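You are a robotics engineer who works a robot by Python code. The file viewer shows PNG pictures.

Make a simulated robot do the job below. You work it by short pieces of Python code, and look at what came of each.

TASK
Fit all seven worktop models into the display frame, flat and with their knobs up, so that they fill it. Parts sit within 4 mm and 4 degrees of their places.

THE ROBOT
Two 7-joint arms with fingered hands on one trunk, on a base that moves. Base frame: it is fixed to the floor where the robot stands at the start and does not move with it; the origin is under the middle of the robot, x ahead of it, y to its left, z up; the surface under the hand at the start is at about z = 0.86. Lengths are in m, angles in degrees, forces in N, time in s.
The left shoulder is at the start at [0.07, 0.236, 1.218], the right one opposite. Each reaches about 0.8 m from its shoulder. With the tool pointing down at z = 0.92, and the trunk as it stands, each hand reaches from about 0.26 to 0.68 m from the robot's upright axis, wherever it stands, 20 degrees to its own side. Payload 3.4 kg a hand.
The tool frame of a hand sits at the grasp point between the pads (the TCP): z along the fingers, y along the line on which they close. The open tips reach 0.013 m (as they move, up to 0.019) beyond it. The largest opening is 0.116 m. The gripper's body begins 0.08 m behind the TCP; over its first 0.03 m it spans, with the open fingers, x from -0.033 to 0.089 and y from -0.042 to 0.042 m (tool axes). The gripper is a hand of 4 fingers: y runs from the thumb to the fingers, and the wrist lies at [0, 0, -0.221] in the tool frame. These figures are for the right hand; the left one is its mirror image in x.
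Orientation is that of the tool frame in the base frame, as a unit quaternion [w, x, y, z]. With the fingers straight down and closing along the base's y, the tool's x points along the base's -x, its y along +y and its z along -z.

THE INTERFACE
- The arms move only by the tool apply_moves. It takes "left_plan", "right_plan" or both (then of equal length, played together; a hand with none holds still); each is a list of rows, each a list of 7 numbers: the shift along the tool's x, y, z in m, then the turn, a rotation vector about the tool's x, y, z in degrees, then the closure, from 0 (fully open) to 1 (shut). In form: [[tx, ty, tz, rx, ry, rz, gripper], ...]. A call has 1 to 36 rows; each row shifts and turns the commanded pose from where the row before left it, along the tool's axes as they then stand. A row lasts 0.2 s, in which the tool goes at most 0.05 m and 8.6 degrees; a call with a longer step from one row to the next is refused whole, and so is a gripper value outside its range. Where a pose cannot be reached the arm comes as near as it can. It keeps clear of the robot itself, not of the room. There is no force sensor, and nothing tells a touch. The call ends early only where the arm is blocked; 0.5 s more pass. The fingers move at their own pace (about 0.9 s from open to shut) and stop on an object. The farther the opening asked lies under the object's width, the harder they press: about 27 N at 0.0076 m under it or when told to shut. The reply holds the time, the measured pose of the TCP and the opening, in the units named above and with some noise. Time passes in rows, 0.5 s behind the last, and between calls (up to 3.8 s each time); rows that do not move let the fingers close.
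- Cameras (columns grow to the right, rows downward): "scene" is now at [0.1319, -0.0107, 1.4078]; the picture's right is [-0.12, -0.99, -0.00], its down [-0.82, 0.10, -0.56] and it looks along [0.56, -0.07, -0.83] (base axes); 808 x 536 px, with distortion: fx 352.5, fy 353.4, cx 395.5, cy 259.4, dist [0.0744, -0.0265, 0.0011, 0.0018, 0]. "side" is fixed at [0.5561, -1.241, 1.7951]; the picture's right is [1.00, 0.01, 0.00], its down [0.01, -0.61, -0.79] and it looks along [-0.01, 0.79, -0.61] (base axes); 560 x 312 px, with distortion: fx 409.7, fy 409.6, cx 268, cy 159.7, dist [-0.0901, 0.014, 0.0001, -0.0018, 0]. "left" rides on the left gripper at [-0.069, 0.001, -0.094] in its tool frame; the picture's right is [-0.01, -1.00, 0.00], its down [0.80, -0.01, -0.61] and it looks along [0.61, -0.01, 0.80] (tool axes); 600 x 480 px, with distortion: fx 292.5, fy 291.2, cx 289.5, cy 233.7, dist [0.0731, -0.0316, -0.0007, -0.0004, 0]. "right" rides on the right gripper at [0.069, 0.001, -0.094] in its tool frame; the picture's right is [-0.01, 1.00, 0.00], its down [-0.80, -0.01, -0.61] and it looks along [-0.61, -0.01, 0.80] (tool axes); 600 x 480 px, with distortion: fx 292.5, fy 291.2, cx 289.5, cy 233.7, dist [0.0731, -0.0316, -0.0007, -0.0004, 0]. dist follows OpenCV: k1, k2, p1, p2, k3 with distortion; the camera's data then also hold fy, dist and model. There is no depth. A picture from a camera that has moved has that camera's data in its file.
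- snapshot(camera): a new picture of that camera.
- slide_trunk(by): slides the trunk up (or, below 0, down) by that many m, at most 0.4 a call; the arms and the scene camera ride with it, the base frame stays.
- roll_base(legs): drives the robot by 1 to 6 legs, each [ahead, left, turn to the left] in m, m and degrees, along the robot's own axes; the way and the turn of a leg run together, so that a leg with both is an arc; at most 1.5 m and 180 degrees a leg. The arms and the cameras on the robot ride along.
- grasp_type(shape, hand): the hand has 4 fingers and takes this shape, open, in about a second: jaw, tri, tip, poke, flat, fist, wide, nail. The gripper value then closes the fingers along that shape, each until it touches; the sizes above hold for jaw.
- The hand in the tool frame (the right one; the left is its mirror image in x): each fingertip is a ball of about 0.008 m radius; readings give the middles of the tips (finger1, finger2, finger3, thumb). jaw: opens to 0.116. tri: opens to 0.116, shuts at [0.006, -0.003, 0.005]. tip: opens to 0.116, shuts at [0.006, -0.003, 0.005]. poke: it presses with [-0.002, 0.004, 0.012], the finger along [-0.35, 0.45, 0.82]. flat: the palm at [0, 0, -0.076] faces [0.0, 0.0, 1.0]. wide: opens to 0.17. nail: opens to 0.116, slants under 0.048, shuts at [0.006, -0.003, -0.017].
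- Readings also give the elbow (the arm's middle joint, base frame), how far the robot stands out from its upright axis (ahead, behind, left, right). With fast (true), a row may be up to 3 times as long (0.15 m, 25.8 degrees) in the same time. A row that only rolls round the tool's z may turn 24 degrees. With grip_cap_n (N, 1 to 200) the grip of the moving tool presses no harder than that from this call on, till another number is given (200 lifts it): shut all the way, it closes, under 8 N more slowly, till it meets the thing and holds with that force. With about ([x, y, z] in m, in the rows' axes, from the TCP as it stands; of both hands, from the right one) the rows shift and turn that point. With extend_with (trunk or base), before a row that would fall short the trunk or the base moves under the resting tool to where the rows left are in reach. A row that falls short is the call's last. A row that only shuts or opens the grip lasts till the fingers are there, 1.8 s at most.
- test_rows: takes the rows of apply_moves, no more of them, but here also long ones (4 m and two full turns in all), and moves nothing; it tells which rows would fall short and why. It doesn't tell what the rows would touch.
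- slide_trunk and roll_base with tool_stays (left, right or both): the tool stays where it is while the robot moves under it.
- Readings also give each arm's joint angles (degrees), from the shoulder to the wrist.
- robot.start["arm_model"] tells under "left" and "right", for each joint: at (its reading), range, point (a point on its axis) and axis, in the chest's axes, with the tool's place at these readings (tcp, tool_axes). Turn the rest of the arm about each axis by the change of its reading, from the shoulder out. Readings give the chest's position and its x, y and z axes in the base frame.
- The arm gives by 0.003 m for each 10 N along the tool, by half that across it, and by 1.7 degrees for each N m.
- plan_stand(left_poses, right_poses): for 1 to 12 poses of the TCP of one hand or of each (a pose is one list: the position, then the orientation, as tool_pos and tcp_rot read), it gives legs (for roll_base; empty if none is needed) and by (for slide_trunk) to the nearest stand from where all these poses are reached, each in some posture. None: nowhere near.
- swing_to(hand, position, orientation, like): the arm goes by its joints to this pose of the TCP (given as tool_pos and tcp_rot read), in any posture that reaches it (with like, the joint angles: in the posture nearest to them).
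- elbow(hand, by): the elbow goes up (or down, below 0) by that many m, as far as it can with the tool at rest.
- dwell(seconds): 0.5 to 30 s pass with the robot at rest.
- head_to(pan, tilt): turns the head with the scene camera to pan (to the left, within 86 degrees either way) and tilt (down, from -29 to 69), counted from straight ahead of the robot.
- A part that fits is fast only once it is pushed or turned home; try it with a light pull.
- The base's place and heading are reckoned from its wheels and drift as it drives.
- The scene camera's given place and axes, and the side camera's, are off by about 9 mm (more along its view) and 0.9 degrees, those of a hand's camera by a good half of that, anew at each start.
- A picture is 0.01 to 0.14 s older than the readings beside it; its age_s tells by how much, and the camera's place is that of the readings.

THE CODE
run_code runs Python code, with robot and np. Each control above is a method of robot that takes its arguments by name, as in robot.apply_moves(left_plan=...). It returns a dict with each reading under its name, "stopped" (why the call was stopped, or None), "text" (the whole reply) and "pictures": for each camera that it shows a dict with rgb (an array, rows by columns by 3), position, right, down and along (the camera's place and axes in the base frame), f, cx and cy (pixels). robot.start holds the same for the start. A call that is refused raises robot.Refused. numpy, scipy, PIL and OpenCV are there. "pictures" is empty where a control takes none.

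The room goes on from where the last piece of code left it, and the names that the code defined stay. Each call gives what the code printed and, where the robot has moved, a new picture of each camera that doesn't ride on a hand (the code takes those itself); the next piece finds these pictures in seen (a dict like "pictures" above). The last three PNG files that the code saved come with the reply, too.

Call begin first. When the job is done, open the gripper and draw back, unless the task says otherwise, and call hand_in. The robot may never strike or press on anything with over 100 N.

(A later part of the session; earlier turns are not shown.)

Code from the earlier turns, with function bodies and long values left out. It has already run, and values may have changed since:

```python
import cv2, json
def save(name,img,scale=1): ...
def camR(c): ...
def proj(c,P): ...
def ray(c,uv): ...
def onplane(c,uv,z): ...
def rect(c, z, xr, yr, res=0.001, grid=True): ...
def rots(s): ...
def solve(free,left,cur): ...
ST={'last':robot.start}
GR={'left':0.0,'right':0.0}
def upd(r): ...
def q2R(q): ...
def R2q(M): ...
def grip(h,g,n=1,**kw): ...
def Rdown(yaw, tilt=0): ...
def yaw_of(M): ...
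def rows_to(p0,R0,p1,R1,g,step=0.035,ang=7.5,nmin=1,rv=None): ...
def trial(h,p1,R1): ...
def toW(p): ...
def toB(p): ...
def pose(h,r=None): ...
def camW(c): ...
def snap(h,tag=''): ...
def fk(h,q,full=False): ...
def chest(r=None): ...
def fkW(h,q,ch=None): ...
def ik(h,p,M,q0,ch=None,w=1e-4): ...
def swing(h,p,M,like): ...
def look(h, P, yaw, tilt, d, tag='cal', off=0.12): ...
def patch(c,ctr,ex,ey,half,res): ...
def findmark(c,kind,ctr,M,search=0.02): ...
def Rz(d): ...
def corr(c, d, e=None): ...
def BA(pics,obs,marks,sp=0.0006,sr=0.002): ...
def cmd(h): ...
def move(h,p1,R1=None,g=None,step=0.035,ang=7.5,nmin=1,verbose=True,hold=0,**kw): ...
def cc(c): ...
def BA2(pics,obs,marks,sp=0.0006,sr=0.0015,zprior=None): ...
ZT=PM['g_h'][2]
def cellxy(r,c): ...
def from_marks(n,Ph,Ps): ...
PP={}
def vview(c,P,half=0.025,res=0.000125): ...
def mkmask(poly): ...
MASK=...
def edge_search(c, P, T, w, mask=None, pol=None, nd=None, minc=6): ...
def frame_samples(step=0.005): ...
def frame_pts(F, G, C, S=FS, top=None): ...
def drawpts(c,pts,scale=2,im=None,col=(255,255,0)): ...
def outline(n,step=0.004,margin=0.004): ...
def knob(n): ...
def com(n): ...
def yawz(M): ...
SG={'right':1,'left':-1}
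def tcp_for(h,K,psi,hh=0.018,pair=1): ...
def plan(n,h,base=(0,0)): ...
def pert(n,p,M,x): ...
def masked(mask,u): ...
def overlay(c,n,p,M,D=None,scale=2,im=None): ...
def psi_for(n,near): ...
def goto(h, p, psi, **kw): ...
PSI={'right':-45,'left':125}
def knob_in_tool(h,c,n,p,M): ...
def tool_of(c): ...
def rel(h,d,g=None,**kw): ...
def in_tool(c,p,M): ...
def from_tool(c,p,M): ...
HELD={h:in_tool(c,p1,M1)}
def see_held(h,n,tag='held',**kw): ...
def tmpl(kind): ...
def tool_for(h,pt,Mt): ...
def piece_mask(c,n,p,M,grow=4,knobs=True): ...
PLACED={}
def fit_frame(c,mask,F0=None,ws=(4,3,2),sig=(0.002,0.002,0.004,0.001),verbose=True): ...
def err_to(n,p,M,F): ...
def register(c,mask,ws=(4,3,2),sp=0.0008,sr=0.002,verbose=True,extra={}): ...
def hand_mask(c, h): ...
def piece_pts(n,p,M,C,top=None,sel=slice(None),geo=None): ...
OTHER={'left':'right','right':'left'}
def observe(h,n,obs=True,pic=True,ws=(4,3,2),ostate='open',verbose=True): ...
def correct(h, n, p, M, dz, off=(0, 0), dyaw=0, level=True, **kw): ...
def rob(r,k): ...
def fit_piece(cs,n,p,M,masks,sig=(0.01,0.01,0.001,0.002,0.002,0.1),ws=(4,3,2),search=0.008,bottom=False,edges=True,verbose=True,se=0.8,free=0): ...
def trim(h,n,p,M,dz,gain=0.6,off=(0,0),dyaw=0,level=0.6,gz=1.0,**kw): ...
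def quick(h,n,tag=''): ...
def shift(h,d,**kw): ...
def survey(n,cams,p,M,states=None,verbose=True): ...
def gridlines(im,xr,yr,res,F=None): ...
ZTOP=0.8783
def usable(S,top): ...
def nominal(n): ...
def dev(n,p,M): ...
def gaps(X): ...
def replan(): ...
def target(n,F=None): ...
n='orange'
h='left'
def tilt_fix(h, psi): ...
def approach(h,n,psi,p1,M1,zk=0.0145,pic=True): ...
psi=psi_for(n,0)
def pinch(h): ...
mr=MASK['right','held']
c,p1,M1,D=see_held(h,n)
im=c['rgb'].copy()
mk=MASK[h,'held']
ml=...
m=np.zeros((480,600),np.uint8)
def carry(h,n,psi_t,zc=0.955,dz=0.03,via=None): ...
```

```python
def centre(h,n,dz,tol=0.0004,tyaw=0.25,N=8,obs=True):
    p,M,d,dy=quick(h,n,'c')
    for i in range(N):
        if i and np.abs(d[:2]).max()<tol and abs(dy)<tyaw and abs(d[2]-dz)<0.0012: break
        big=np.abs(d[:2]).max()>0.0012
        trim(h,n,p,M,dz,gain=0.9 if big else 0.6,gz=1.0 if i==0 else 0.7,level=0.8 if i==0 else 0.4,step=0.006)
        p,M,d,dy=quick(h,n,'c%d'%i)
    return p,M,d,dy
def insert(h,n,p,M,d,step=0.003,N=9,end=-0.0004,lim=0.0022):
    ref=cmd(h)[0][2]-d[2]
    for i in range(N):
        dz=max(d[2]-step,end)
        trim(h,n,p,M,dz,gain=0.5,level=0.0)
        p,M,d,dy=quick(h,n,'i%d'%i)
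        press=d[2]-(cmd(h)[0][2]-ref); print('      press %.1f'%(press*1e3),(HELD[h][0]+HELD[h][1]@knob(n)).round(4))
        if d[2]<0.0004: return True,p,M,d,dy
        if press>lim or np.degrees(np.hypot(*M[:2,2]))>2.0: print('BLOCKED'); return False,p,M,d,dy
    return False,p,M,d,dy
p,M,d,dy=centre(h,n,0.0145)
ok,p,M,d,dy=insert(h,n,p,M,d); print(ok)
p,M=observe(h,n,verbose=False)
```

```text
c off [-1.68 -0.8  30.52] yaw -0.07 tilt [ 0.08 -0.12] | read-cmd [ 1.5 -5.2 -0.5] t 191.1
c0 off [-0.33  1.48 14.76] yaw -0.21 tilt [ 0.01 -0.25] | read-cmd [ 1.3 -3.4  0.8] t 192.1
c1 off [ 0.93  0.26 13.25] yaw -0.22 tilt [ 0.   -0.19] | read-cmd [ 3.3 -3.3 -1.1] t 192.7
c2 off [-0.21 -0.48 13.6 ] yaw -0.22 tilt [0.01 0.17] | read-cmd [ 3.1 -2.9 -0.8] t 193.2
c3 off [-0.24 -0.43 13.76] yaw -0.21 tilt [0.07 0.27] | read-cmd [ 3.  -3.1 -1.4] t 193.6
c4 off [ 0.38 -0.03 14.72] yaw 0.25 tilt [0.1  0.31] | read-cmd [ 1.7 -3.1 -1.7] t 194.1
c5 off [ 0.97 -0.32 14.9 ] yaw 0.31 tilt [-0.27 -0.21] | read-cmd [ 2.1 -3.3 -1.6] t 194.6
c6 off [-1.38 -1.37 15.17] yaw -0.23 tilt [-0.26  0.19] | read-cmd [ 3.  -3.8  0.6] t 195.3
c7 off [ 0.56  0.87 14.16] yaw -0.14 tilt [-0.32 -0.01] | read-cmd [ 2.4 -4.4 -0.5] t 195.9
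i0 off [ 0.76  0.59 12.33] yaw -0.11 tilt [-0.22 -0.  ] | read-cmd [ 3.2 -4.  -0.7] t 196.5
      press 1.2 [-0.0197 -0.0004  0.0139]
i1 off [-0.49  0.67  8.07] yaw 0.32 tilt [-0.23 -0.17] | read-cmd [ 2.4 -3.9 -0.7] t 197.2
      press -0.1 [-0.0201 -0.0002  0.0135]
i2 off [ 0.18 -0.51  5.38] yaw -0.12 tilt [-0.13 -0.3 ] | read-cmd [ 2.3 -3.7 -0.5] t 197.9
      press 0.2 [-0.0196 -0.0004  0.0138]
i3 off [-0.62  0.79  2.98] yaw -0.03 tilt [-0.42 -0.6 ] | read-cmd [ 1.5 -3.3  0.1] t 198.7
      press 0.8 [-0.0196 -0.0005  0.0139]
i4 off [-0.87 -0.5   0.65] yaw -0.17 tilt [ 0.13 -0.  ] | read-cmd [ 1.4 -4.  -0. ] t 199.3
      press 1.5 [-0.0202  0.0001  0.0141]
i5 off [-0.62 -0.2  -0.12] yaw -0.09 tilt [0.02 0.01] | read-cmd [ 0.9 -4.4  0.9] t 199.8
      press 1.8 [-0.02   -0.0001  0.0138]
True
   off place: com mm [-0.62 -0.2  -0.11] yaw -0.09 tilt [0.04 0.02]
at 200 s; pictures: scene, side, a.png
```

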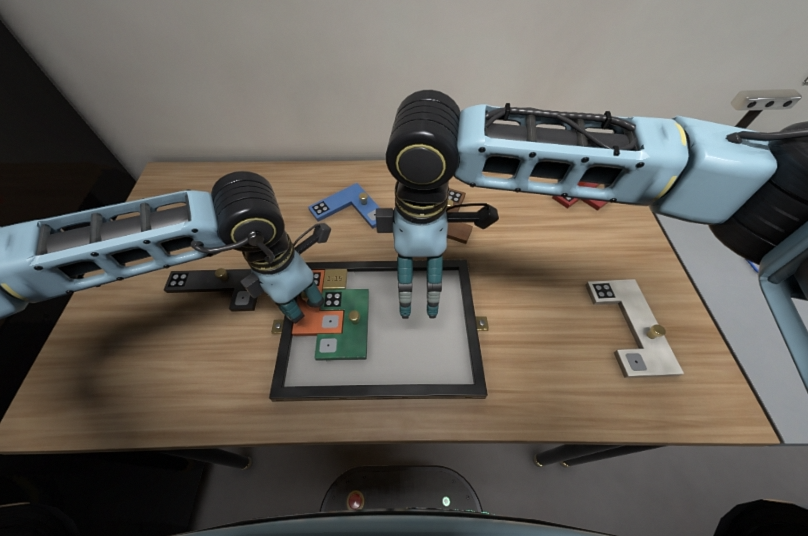

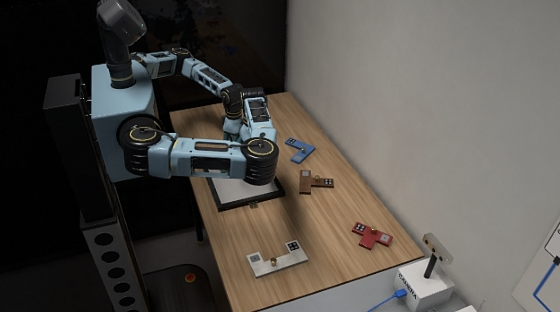

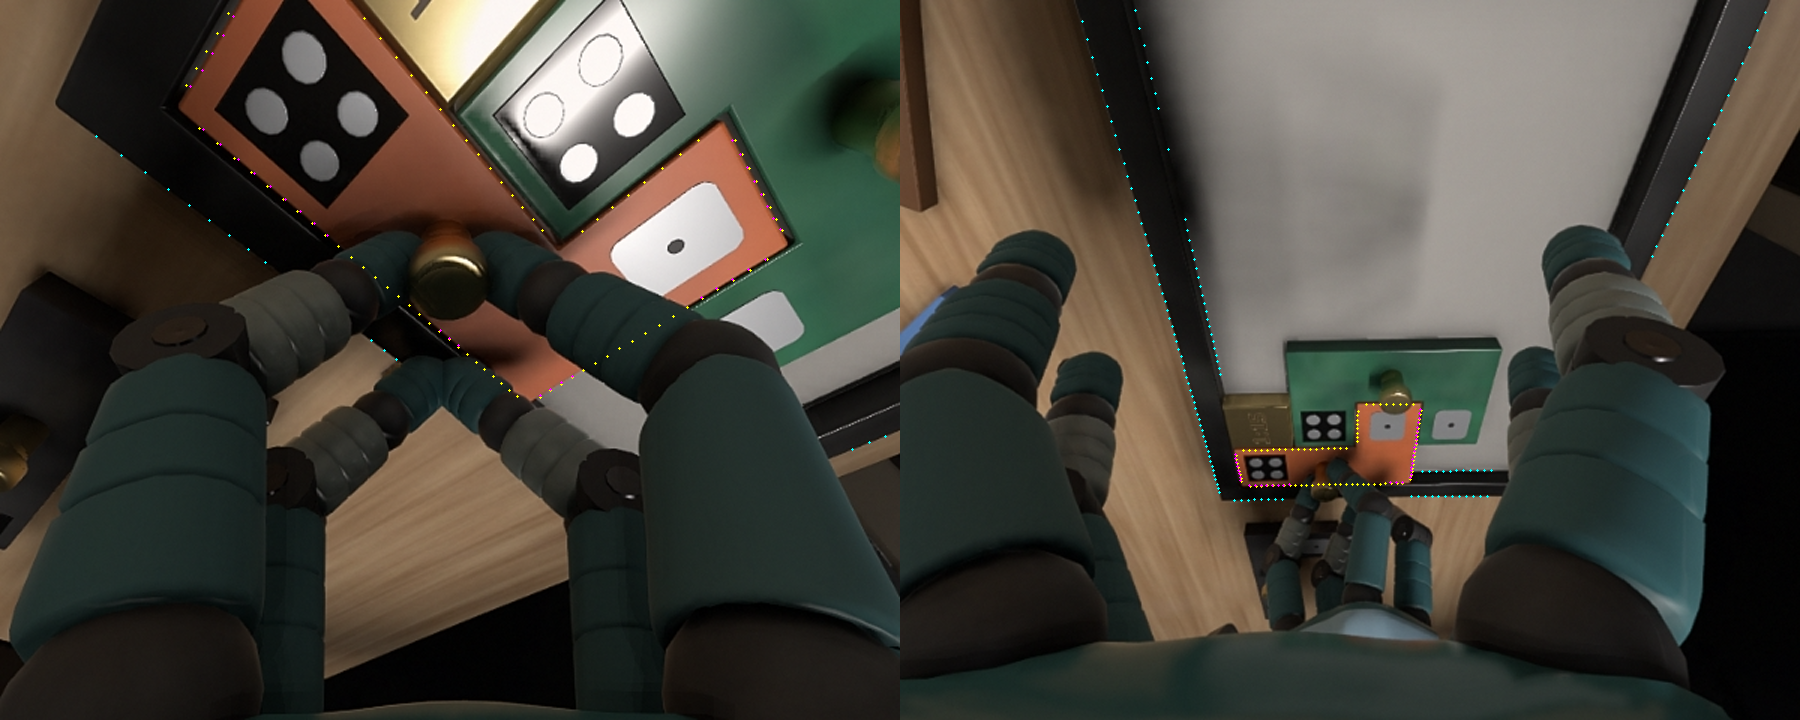

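```python
def settle(h,n,off=(0,0),tol=0.00045,N=6):
    p,M,d,dy=quick(h,n,'s')
    for i in range(N):
        if np.abs(d[:2]-off).max()<tol and abs(dy)<0.3 and d[2]<0.0005: break
        trim(h,n,p,M,0.0,gain=0.6 if i==0 else 0.4,off=off,level=0,gz=0.6)
        p,M,d,dy=quick(h,n,'s%d'%i)
    return p,M
def release(h,n,p,M,up=0.09):
    grip(h,0.9); grip(h,0.84); grip(h,0.74)
    shift(h,[0,0,0.03],step=0.01); shift(h,[0,0,up-0.03],g=0,hold=3)
    p,M=survey(n,['left','right'],p,M); PLACED[n]=(p,M)
    save('a.png',np.hstack([drawpts(k,k['fq'],1.5,overlay(k,n,p,M,d,1.5),(0,255,255)) for k,d in zip(ST['cs'],ST['D'])]))
def resurvey(cs,masks,names=None):
    for n_ in (names or list(PLACED)):
        old=PLACED.pop(n_)
        ks=[register(c_,m_|piece_mask(c_,n_,*old,3),verbose=False) for c_,m_ in zip(cs,masks)]
        p,M,D=fit_piece(ks,n_,*old,masks,sig=(0.002,0.002,0.0003,0.002,0.002,0.02),ws=(2,1.5),search=0.004,se=2.0)
        PLACED[n_]=(p,M)
p,M=settle(h,n,off=(0.0007,0.0005))
release(h,n,p,M)
cs=ST['cs']; resurvey(cs,[MASK[k['cam'],'open']|hand_mask(k,OTHER[k['cam']]) for k in cs]); replan()
```

```text
s off [-0.63 -0.2  -0.12] yaw -0.09 tilt [0.02 0.02] | read-cmd [ 0.9 -4.4  0.9] t 199.8
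s0 off [-0.57 -0.24 -0.07] yaw -0.10 tilt [ 0.05 -0.02] | read-cmd [ 0.3 -4.7  0.9] t 200.3
s1 off [ 0.79 -0.34  0.39] yaw -0.28 tilt [-0.07 -0.21] | read-cmd [ 1.  -3.1  0.9] t 200.9
s2 off [ 0.84 -0.09  0.24] yaw -0.36 tilt [-0.1  -0.19] | read-cmd [ 1.1 -3.5  1.1] t 201.3
s3 off [ 0.87 -0.13  0.23] yaw -0.34 tilt [-0.04 -0.2 ] | read-cmd [ 1.1 -3.8  1.3] t 201.8
s4 off [ 0.87 -0.11  0.19] yaw -0.35 tilt [-0.09 -0.17] | read-cmd [ 1.2 -3.9  1.4] t 202.3
s5 off [ 0.3   0.02 -0.03] yaw -0.27 tilt [-0.12 -0.19] | read-cmd [ 1.3 -4.   1.5] t 202.8
orange knob [0.4122 0.1494 0.8785] yaw -90.28 tilt [ 0.13 -0.32] marks [1, 2] edges [55, 51] res 0.15 sd [0.23 0.26 0.27] [0.27 0.18 0.1 ] [ 0.1 -0.   0.1 -0.1  0.  -0.1]
   off place: com mm [ 0.55 -0.14  0.19] yaw -0.38 tilt [ 0.13 -0.32]
green knob [0.3716 0.0688 0.8784] yaw -90.11 tilt [-0.06 -0.23] marks [1, 2] edges [57, 45] res 0.13 sd [0.14 0.13 0.15] [0.11 0.11 0.18] 
orange knob [0.4123 0.1494 0.8786] yaw -90.33 tilt [ 0.15 -0.31] marks [1, 2] edges [58, 50] res 0.06 sd [0.1  0.1  0.13] [0.11 0.1  0.13] 
orange  placed [ 0.28 -0.38] -0.40 deg min gap 0.53
brown   aim    [-0.18 -0.65] 0.06 deg min gap 0.83
red     aim    [-0.06 -0.32] -0.08 deg min gap 1.01
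black   aim    [-0.06 -0.05] -0.03 deg min gap 1.10
green   placed [-0.43 -1.02] -0.18 deg min gap 0.83
blue    aim    [ 0.12 -0.24] -0.13 deg min gap 0.97
white   aim    [-0.04 -0.45] -0.10 deg min gap 0.96
at 209 s; pictures: scene, side, a.png
```

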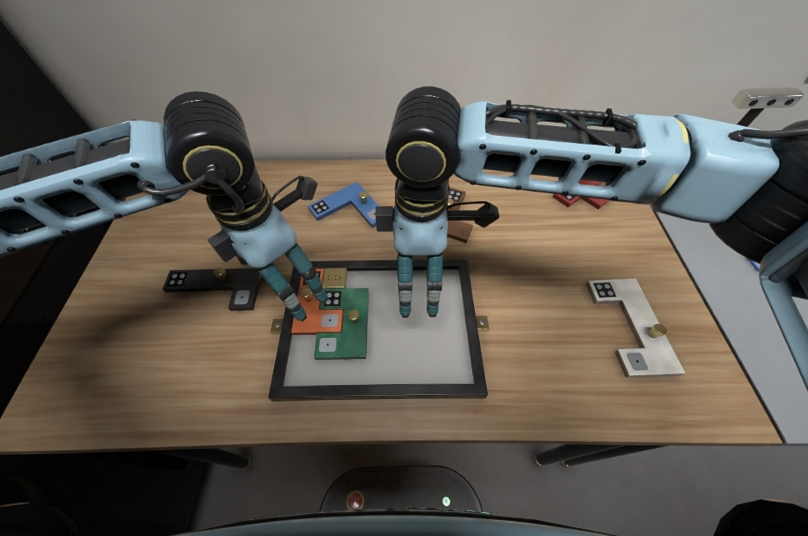

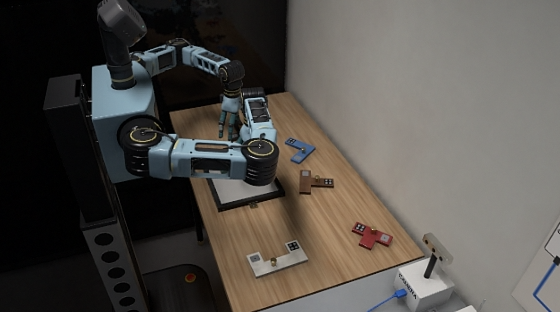

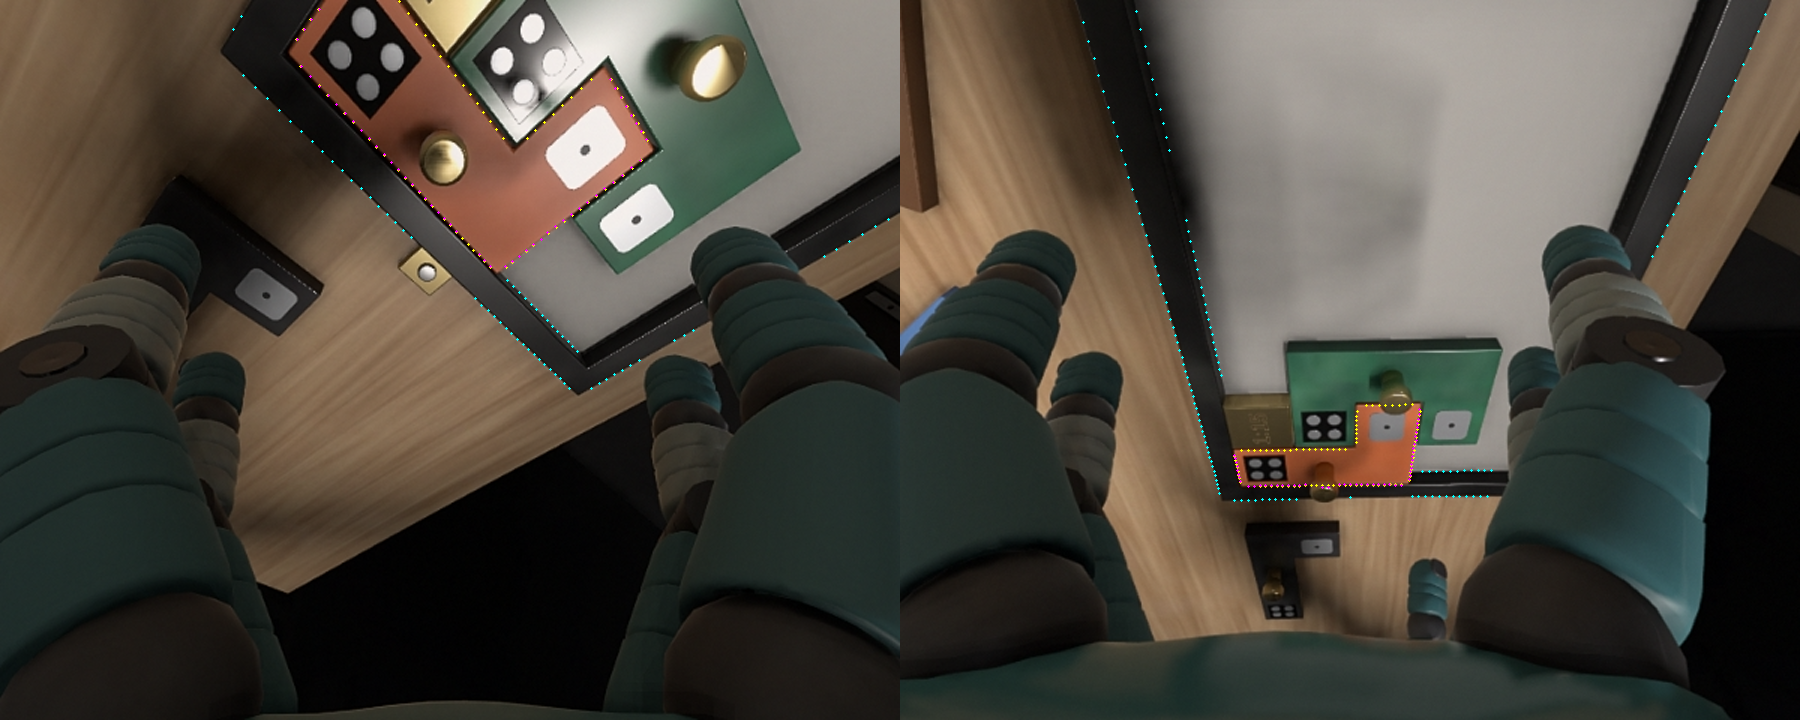

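```python
def trial_path(h,poses):
    p0,R0=cmd(h); rows=[]
    for p1,R1 in poses:
        rows+=rows_to(p0,R0,np.array(p1,float),R1,GR[h],0.15,50); p0,R0=np.array(p1,float),R1
    r=robot.test_rows(**{h+'_plan':rows}); print(len(rows),r['text'].split('\n')[0]); return r
goto('left',[0.43,0.30,1.0],45)
n='white';h='right'
psi=psi_for(n,-54); K=PP[n][0]+PP[n][1]@knob(n); p,M=tcp_for(h,K,psi,0.0095)
pt,Mt=target(n); dl=(yawz(Mt)-yawz(PP[n][1])+180)%360-180; p2,M2=tcp_for(h,pt+Mt@knob(n),psi+dl,0.0095); print(psi,psi+dl,p,p2)
r=trial_path(h,[([0.4,-0.25,0.98],Rdown(10)),(p+[0,0,0.08],M),(p,M),(p+[0,0,0.07],M),([0.38,-0.12,0.955],Rdown(psi+dl/2)),(p2+[0,0,0.06],M2),(p2,M2)])
print(r['text'])
```

```text
left at [0.4317 0.2981 0.9988] err mm [ 1.7 -1.9 -1.2] deg [-0.36  0.04  0.  ] w 0.1162
-53.7203612296247 -146.34429670518193 [ 0.3596062  -0.40688194  0.88469956] [0.27620479 0.09873064 0.8928    ]
11 every row is in reach
every row is in reach
right fingertips at the last pose, as now bent (base frame): [[0.386, -0.106, 0.888], [0.363, -0.137, 0.888], [0.257, -0.059, 0.889], [0.279, -0.029, 0.888]]
at 212 s; pictures: scene, side
```

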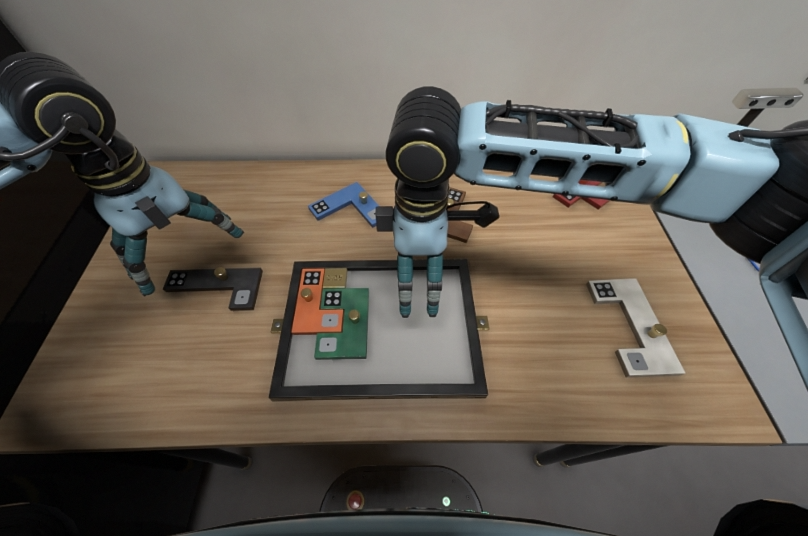

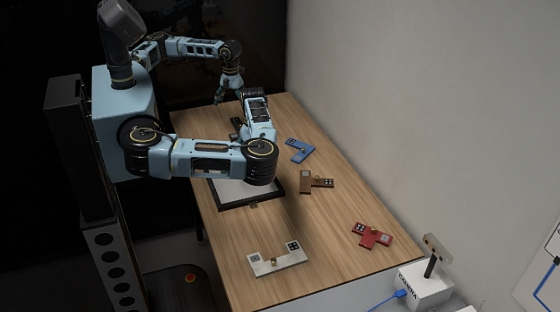

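```python
def hover(h,n,psi,back=0.0):
    K=PP[n][0]+PP[n][1]@knob(n); p,M=tcp_for(h,K,psi)
    goto(h,p+[0,0,0.085]+M@np.array([SG[h]*back,0,0]),psi,hold=3)
    c=cc(snap(h,'hover')); p1,M1,D=fit_piece([c],n,*PP[n],[MASK[h,'open']],search=0.015)
    print(ST['last'][h+'_joint angles'],'moved mm',((p1+M1@knob(n)-K)*1e3).round(1))
    save('b.png',overlay(c,n,p1,M1,D[0],1.5))
    assert np.linalg.norm(p1+M1@knob(n)-K)<0.008 and len(D[0][0])>0
    PP[n]=(p1,M1); return p1,M1
goto(h,[0.40,-0.25,0.985],10)
p1,M1=hover(h,n,psi)
psi=psi_for(n,psi)
p1,M1=approach(h,n,psi,p1,M1)
```

```text
right at [ 0.4033 -0.2484  0.9863] err mm [3.3 1.6 1.3] deg [ 0.03  0.34 -0.11] w 0.1159
right at [ 0.3589 -0.4062  0.9773] err mm [-0.7  0.7 -0.9] deg [-0.11  0.23 -0.34] w 0.1159
white knob [ 0.3494 -0.3922  0.8693] yaw 2.66 tilt [-0.02  0.03] marks [1] edges [78] res 0.10 sd [0.11 0.1  0.22] [0.11 0.11 0.08] 
[71.8, 96.0, -76.8, 121.1, 89.1, -84.8, -10.7] moved mm [ 1.  -0.6 -0.9]
right at [ 0.3605 -0.4069  0.9151] err mm [-0.8  1.4 -1. ] deg [-0.11  0.23 -0.42] w 0.0407
white knob [ 0.3492 -0.3913  0.8699] yaw 2.64 tilt [-0.04  0.04] marks [1] edges [60] res 0.16 sd [0.09 0.09 0.15] [0.11 0.1  0.07] 
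  knob off [ 0.2  0.6 30.8]
  knob off [0.3 0.6 1.1]
  knob off [ 0.2 -0.2  0.8]
at 222 s; pictures: scene, side, b.png, a.png
```

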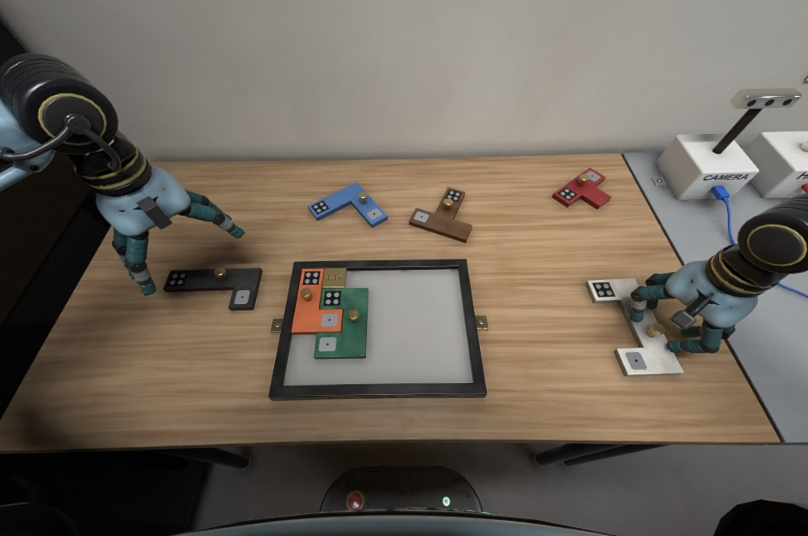

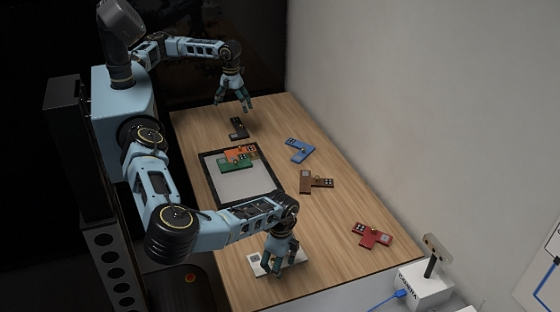

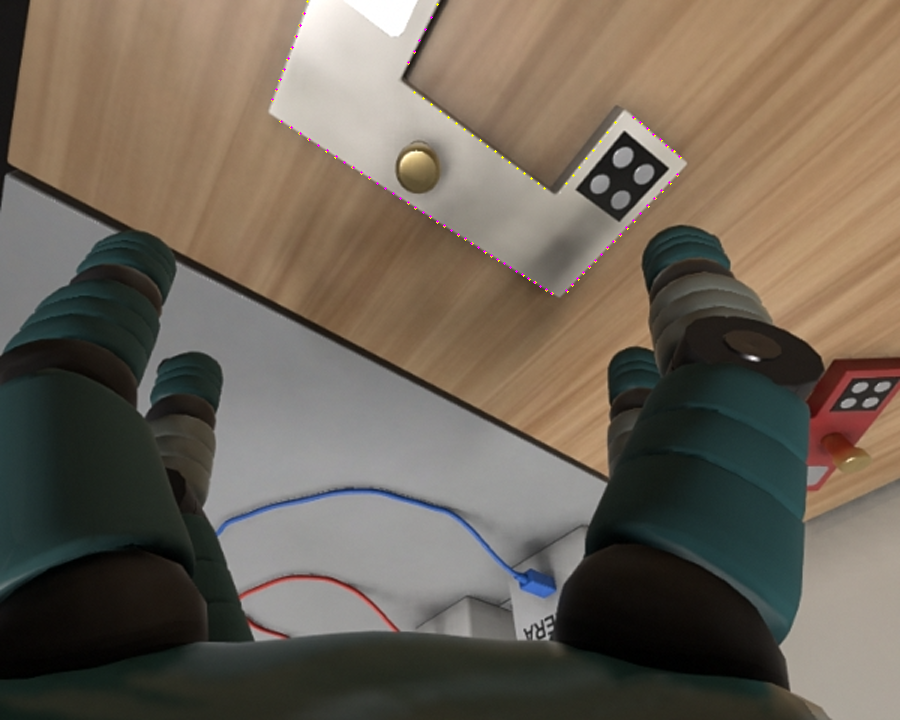

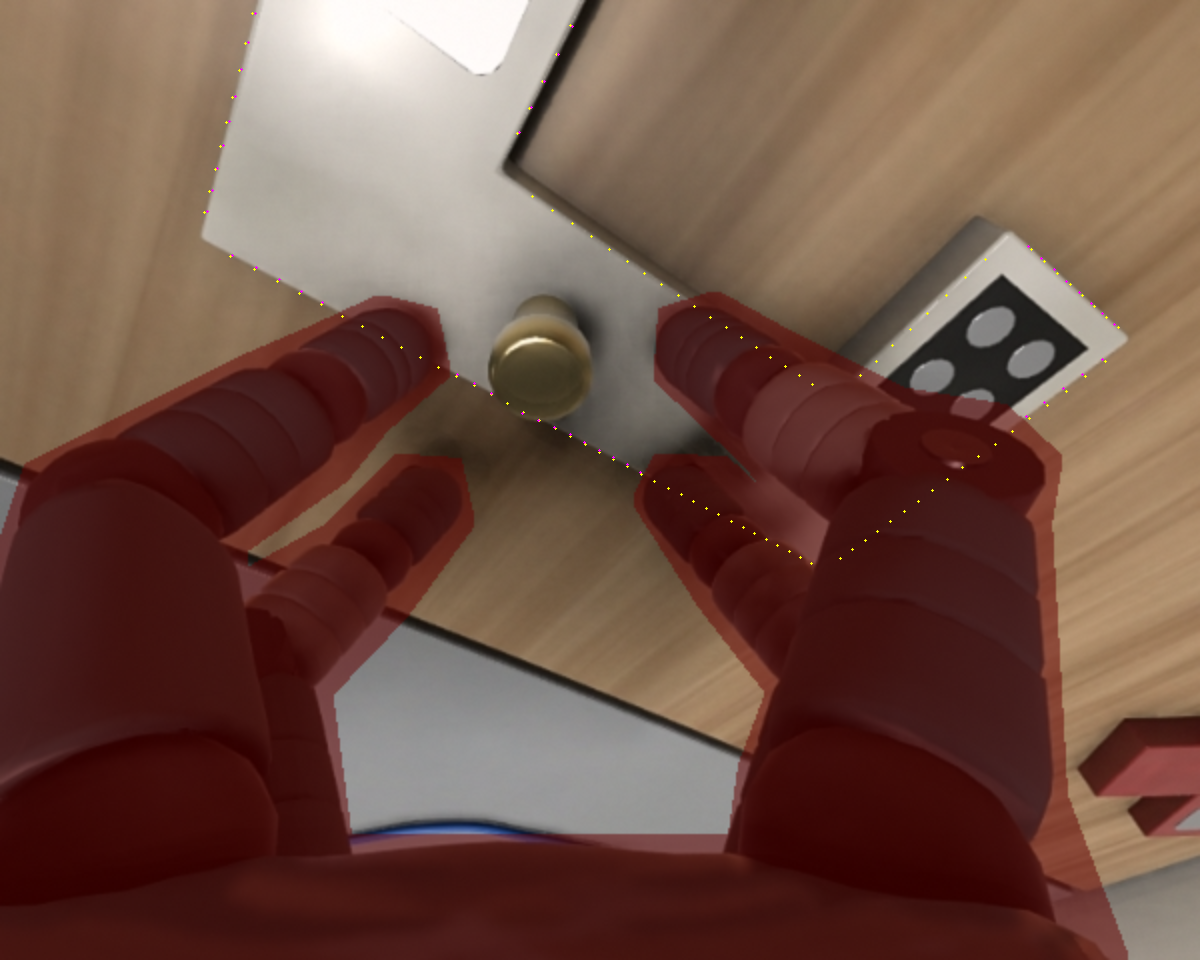

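```python
def pick(h,n):
    pinch(h); see_held(h,n)
    shift(h,[0,0,0.015],step=0.008,hold=3)
    see_held(h,n,ws=(8,6,4,3,2)); upd(robot.dwell(seconds=2)); c,p1,M1,D=see_held(h,n)
    save('a.png',overlay(c,n,p1,M1,D[0],1.5))
pick(h,n)
```

```text
0.0136 [[0.0193, 0.0109, 0.0032], [-0.0189, 0.0066, 0.0022], [-0.0194, -0.0056, 0.001], [0.0191, -0.0142, 0.003]]
white knob [ 0.3472 -0.3924  0.8693] yaw 2.62 tilt [-0.56  0.6 ] marks [0] edges [48] res 0.12 sd [0.32 0.36 0.48] [0.48 0.42 0.21] 
   in tool: knob [ 0.0195 -0.0015  0.0147] yaw 123.50 tilt [ 0.87 -0.2 ]
white knob [ 0.3499 -0.3903  0.8835] yaw 1.64 tilt [3.08 0.69] marks [0] edges [49] res 0.10 sd [0.08 0.15 0.18] [0.46 0.18 0.08] 
   in tool: knob [ 0.02   -0.0008  0.0146] yaw 124.49 tilt [-1.12  2.76]
white knob [ 0.3498 -0.3903  0.8835] yaw 1.68 tilt [3.02 0.69] marks [0] edges [50] res 0.08 sd [0.08 0.15 0.18] [0.49 0.19 0.08] 
   in tool: knob [ 0.02   -0.0009  0.0145] yaw 124.45 tilt [-1.08  2.71]
at 227 s; pictures: scene, side, a.png
```

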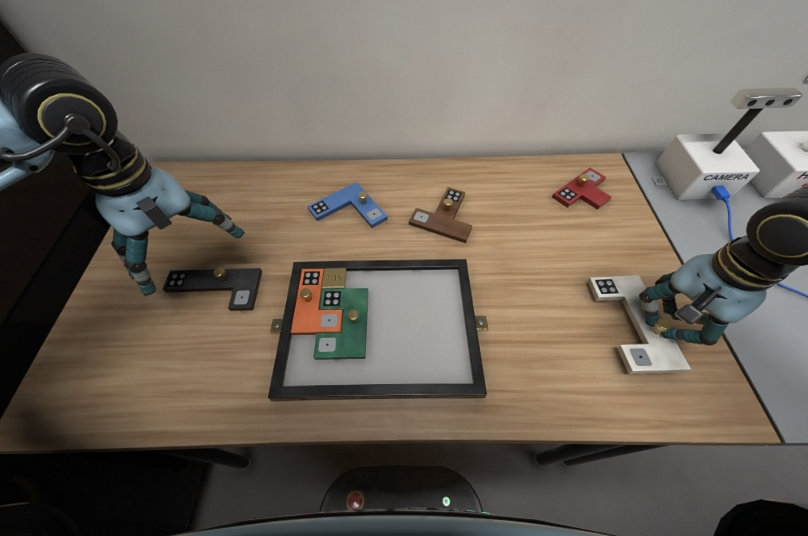

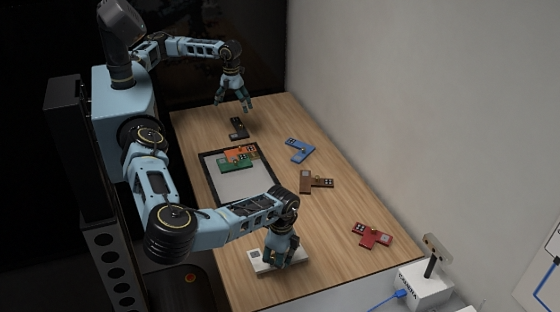

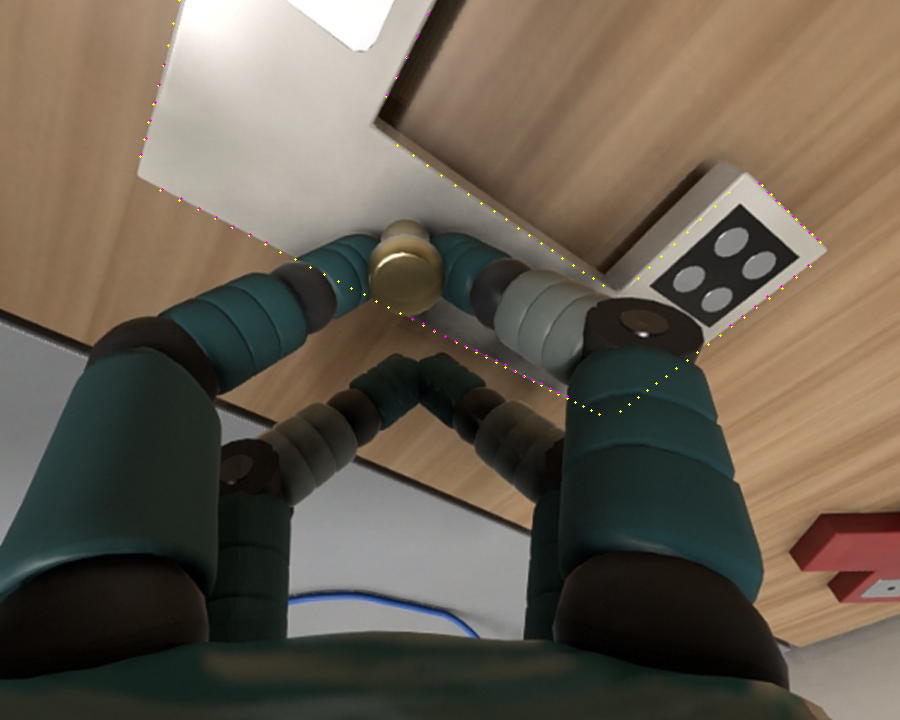

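```python
carry(h,n,-146,via=(0.38,-0.12),dz=0.04)
goto('left',[0.335,0.265,0.965],80,hold=2); print(ST['last']['left_joint angles'],ST['last']['stands out'])
p,M=observe(h,n,ws=(6,4,3,2))
```

```text
to [0.2759 0.098  0.8932] -145.57267298939806
right at [0.2764 0.0965 0.9517] err mm [ 1.4 -0.2 -3.3] deg [ 0.07  0.36 -0.36] w 0.0117
right at [0.2765 0.1011 0.9355] err mm [ 2.   2.9 -1. ] deg [ 0.35  0.23 -0.07] w 0.0117
[69.9, -3.7, -88.3, 103.8, 70.8, -100.1, 161.1] [0.503, 0.263, 0.555, 0.29]
left at [0.338  0.2629 0.963 ] err mm [ 3.  -2.1 -2. ] deg [-0.21  0.14  0.36] w 0.1162
[67.7, 79.3, -74.5, 136.8, -97.4, 88.5, 47.4] [0.415, 0.263, 0.567, 0.29]
reg right [ 0.31 -1.35 -1.27] [ 0.09 -0.03 -0.  ] n 14 res 0.20 [('green', [0.1, 0.1])]
reg left [-0.09  0.14  0.12] [0.11 0.02 0.01] n 35 res 0.15 [('green', [0.1, 0.0]), ('orange', [0.0, 0.0])]
white knob [0.2928 0.1137 0.9208] yaw -89.99 tilt [-1.59  2.59] marks [0, 2] edges [51, 49] res 0.17 sd [0.29 0.35 0.33] [0.09 0.29 0.06] [-0.1 -0.1 -0.1  0.   0.1  0.1]
   in tool: knob [ 0.0208 -0.0016  0.0142] yaw 124.73 tilt [-0.56 -0.53]
   off place: com mm [ 0.84  4.5  43.78] yaw 0.05 tilt [-1.59  2.59]
at 237 s; pictures: scene, side, a.png
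```

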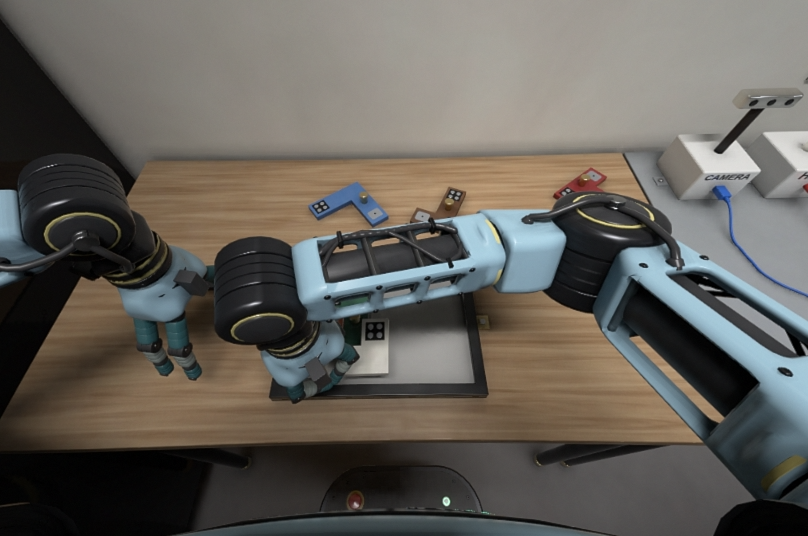

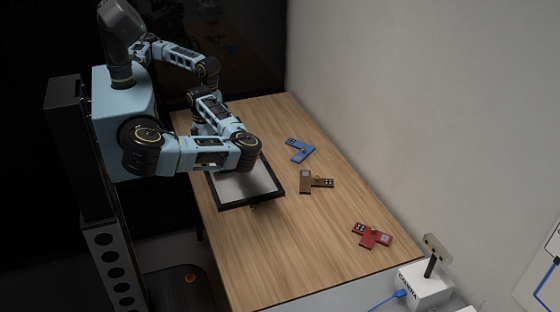

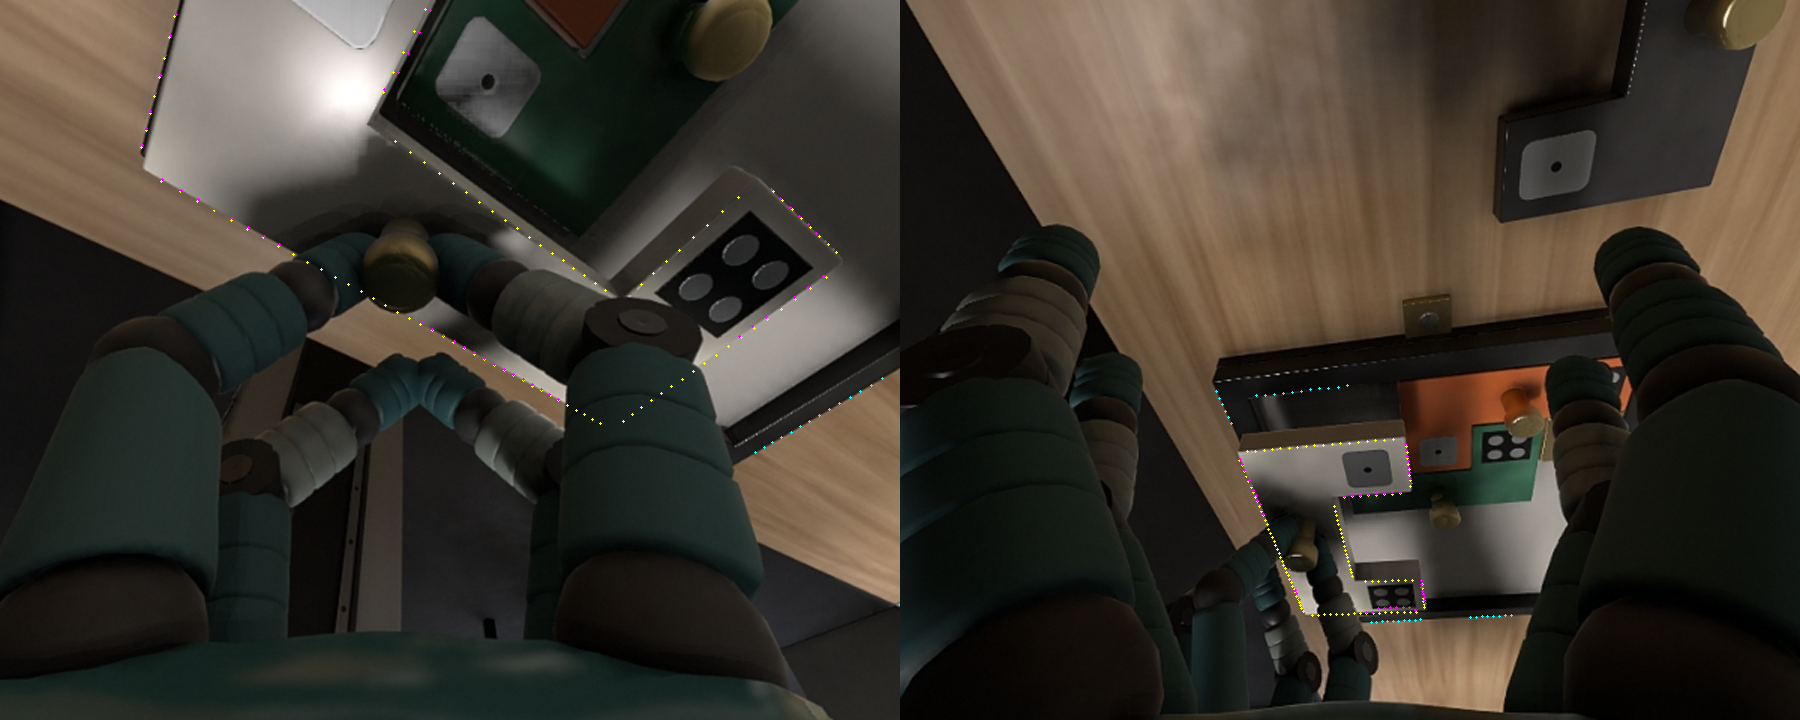

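```python
def centre(h,n,dz,tol=0.00045,tyaw=0.25,N=10):
    p,M,d,dy=quick(h,n,'c')
    for i in range(N):
        if i and np.abs(d[:2]).max()<tol and abs(dy)<tyaw and abs(d[2]-dz)<0.0012 and np.degrees(np.hypot(*M[:2,2]))<0.6: break
        big=np.abs(d[:2]).max()>0.0018
        trim(h,n,p,M,dz,gain=0.9 if big else 0.45,gz=1.0 if abs(d[2]-dz)>0.002 else 0.5,level=0.9 if np.degrees(np.hypot(*M[:2,2]))>1 else 0.4,step=0.006)
        p,M,d,dy=quick(h,n,'c%d'%i)
    return p,M,d,dy
correct(h,n,p,M,0.024,step=0.008,hold=2)
p,M,d,dy=centre(h,n,0.0145)
ok,p,M,d,dy=insert(h,n,p,M,d); print(ok)
p,M=observe(h,n,verbose=False)
```

```text
right at [0.2749 0.095  0.9177] err mm [ 0.8  2.  -0.1] deg [ 0.21  0.33 -0.16] w 0.0117
c off [-0.87 -1.45 24.48] yaw -0.02 tilt [0.69 0.5 ] | read-cmd [ 0.8  2.  -0.1] t 238.1
c0 off [-0.38 -0.29 14.77] yaw 0.00 tilt [0.6 0.6] | read-cmd [ 0.6  2.2 -1.6] t 238.9
c1 off [-0.41 -0.13 15.06] yaw -0.02 tilt [0.39 0.19] | read-cmd [ 0.4  2.2 -1.1] t 239.5
i0 off [ 0.31 -0.99 11.23] yaw -0.07 tilt [0.21 0.23] | read-cmd [ 0.9  1.5 -0.3] t 240.2
      press -0.8 [ 0.0203 -0.0011  0.0143]
i1 off [ 0.39 -0.55  9.07] yaw 0.05 tilt [-0.2  0.3] | read-cmd [ 1.1  1.1 -0.8] t 240.8
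      press 0.0 [ 0.0205 -0.0014  0.0143]
i2 off [-0.48 -0.26  5.73] yaw 0.03 tilt [0.28 0.37] | read-cmd [0.8 2.5 1.2] t 241.5
      press -0.3 [ 0.0206 -0.0011  0.014 ]
i3 off [0.17 0.73 4.  ] yaw -0.29 tilt [0.21 0.62] | read-cmd [2.5 2.  2.9] t 242.0
      press 0.9 [ 0.0202 -0.0008  0.014 ]
i4 off [0.3  0.88 0.48] yaw -0.17 tilt [ 0.24 -0.01] | read-cmd [0.9 3.3 0.5] t 242.5
      press 0.4 [ 0.0203 -0.001   0.014 ]
i5 off [0.28 0.93 0.21] yaw -0.12 tilt [0.4  0.02] | read-cmd [1.  3.6 1.3] t 242.9
      press 1.0 [ 0.0204 -0.001   0.014 ]
True
   off place: com mm [0.28 0.93 0.22] yaw -0.12 tilt [0.42 0.02]
at 243 s; pictures: scene, side, a.png
```

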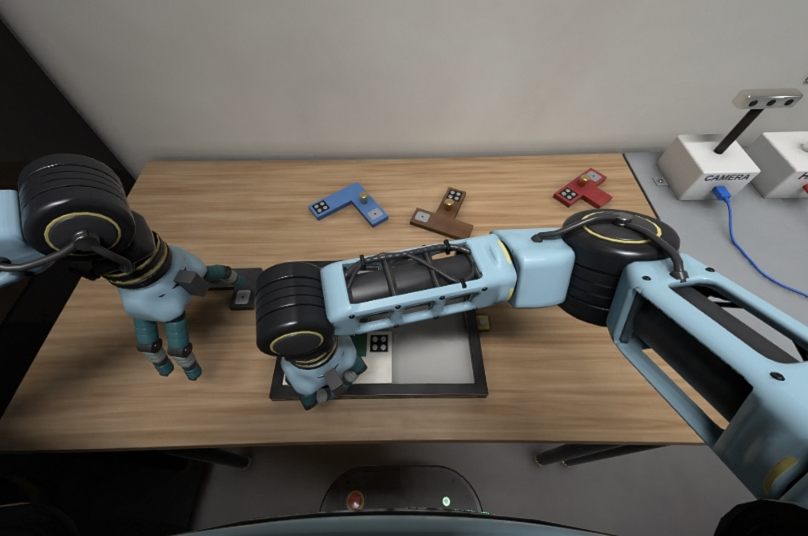

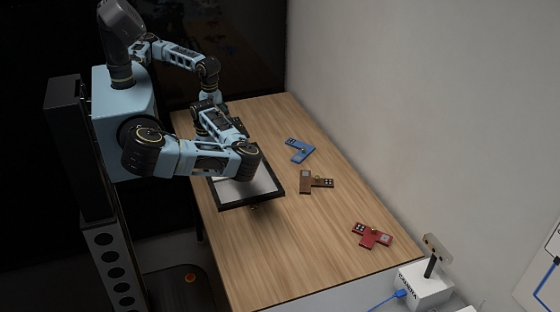

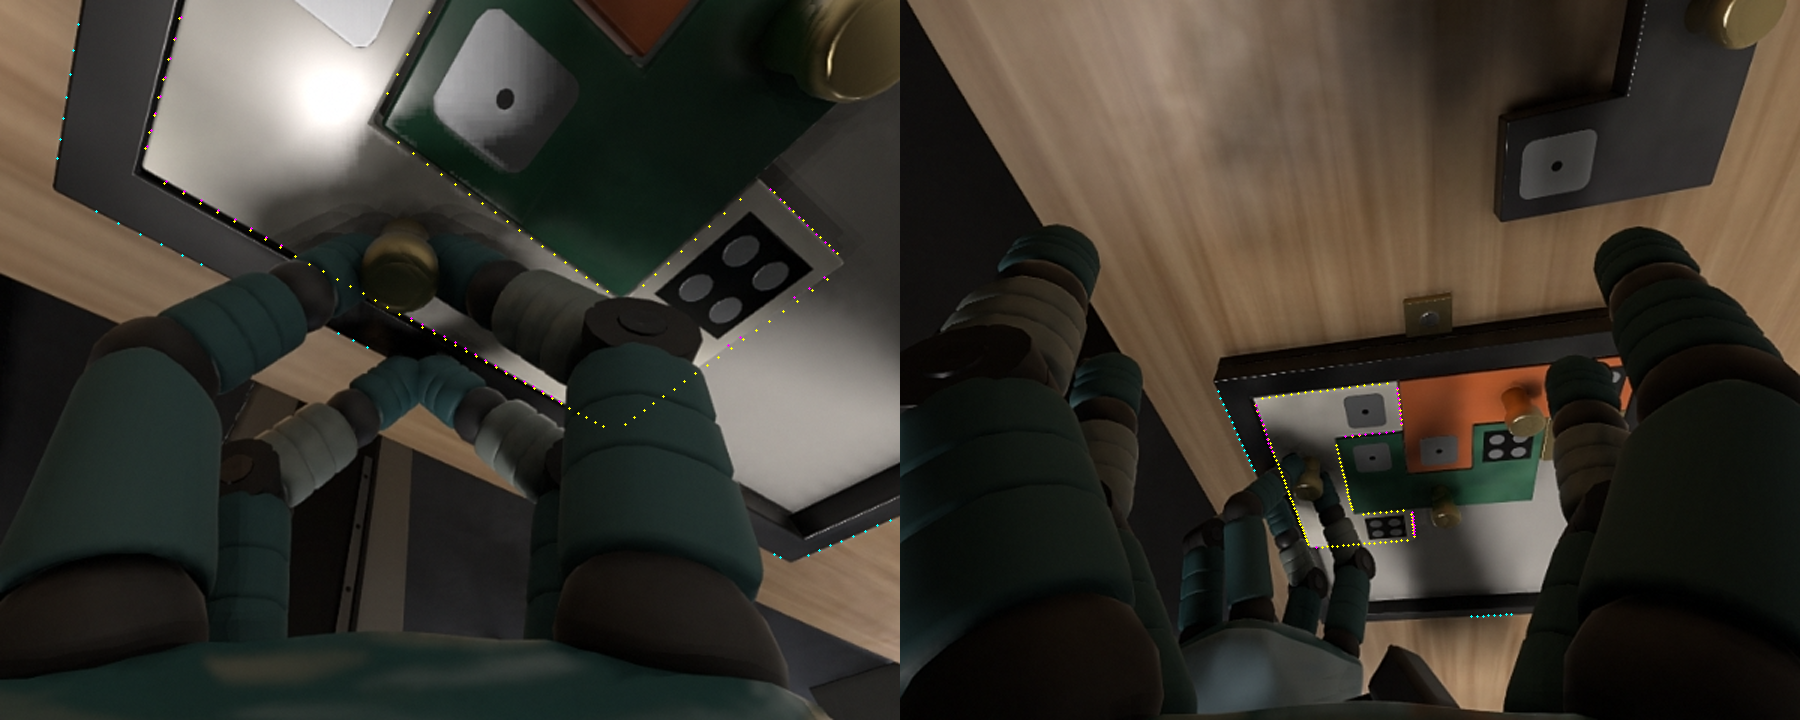

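```python
release(h,n,p,M)
cs=ST['cs']; resurvey(cs,[MASK[k['cam'],'open']|hand_mask(k,OTHER[k['cam']]) for k in cs]); replan()
goto('right',[0.40,-0.12,0.99],-30); goto('right',[0.38,-0.27,0.97],90)
print(ST['last']['right_joint angles'])
n='black';h='left'
psi=psi_for(n,46); K=PP[n][0]+PP[n][1]@knob(n); p,M=tcp_for(h,K,psi,0.0095)
pt,Mt=target(n); dl=(yawz(Mt)-yawz(PP[n][1])+180)%360-180; p2,M2=tcp_for(h,pt+Mt@knob(n),psi+dl,0.0095); print(psi,psi+dl,p,p2)
r=trial_path(h,[(p+[0,0,0.08],M),(p,M),(p+[0,0,0.07],M),(p2+[0,0,0.06],M2),(p2,M2)])
```

```text
white knob [0.2923 0.1102 0.8782] yaw -90.27 tilt [ 0.22 -0.03] marks [2, 1] edges [72, 72] res 0.10 sd [0.22 0.28 0.28] [0.1  0.26 0.06] [ 0.1  0.2 -0.2 -0.1 -0.2  0.3]
   off place: com mm [ 0.2   0.86 -0.18] yaw -0.24 tilt [ 0.22 -0.03]
green knob [0.3712 0.0693 0.8783] yaw -90.26 tilt [-0.05 -0.23] marks [2, 0] edges [60, 36] res 0.16 sd [0.16 0.27 0.22] [0.11 0.11 0.23] 
orange knob [0.4122 0.1499 0.8786] yaw -90.32 tilt [ 0.15 -0.31] marks [1, 0] edges [22, 1] res 0.06 sd [0.63 0.72 0.29] [0.11 0.11 0.89] 
white knob [0.2922 0.1106 0.8786] yaw -90.22 tilt [ 0.17 -0.1 ] marks [2, 1] edges [72, 71] res 0.08 sd [0.08 0.17 0.18] [0.08 0.11 0.07] 
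orange  placed [0.11 0.1 ] -0.39 deg min gap 0.76
brown   aim    [-0.19 -0.31] -0.01 deg min gap 0.89
red     aim    [-0.08 -0.09] -0.10 deg min gap 1.14
black   aim    [-0.07  0.09] -0.06 deg min gap 1.19
green   placed [-0.75 -0.47] -0.33 deg min gap 0.41
blue    aim    [0.12 0.11] -0.13 deg min gap 1.06
white   placed [0.1  0.87] -0.29 deg min gap 0.16
right at [ 0.4027 -0.1178  0.9892] err mm [ 2.7  2.2 -0.8] deg [ 0.24  0.52 -0.12] w 0.1158
right at [ 0.3792 -0.2696  0.9701] err mm [-0.8  0.4  0.1] deg [0.15 0.38 0.02] w 0.1158
[75.9, 74.6, -81.6, 126.7, 84.3, -88.3, -128.1]
45.90832256154496 -44.9905949382492 [0.4471412  0.29182821 0.88524965] [ 0.3587493  -0.07668024  0.8928    ]
7 every row is in reach
at 256 s; pictures: scene, side, a.png
```

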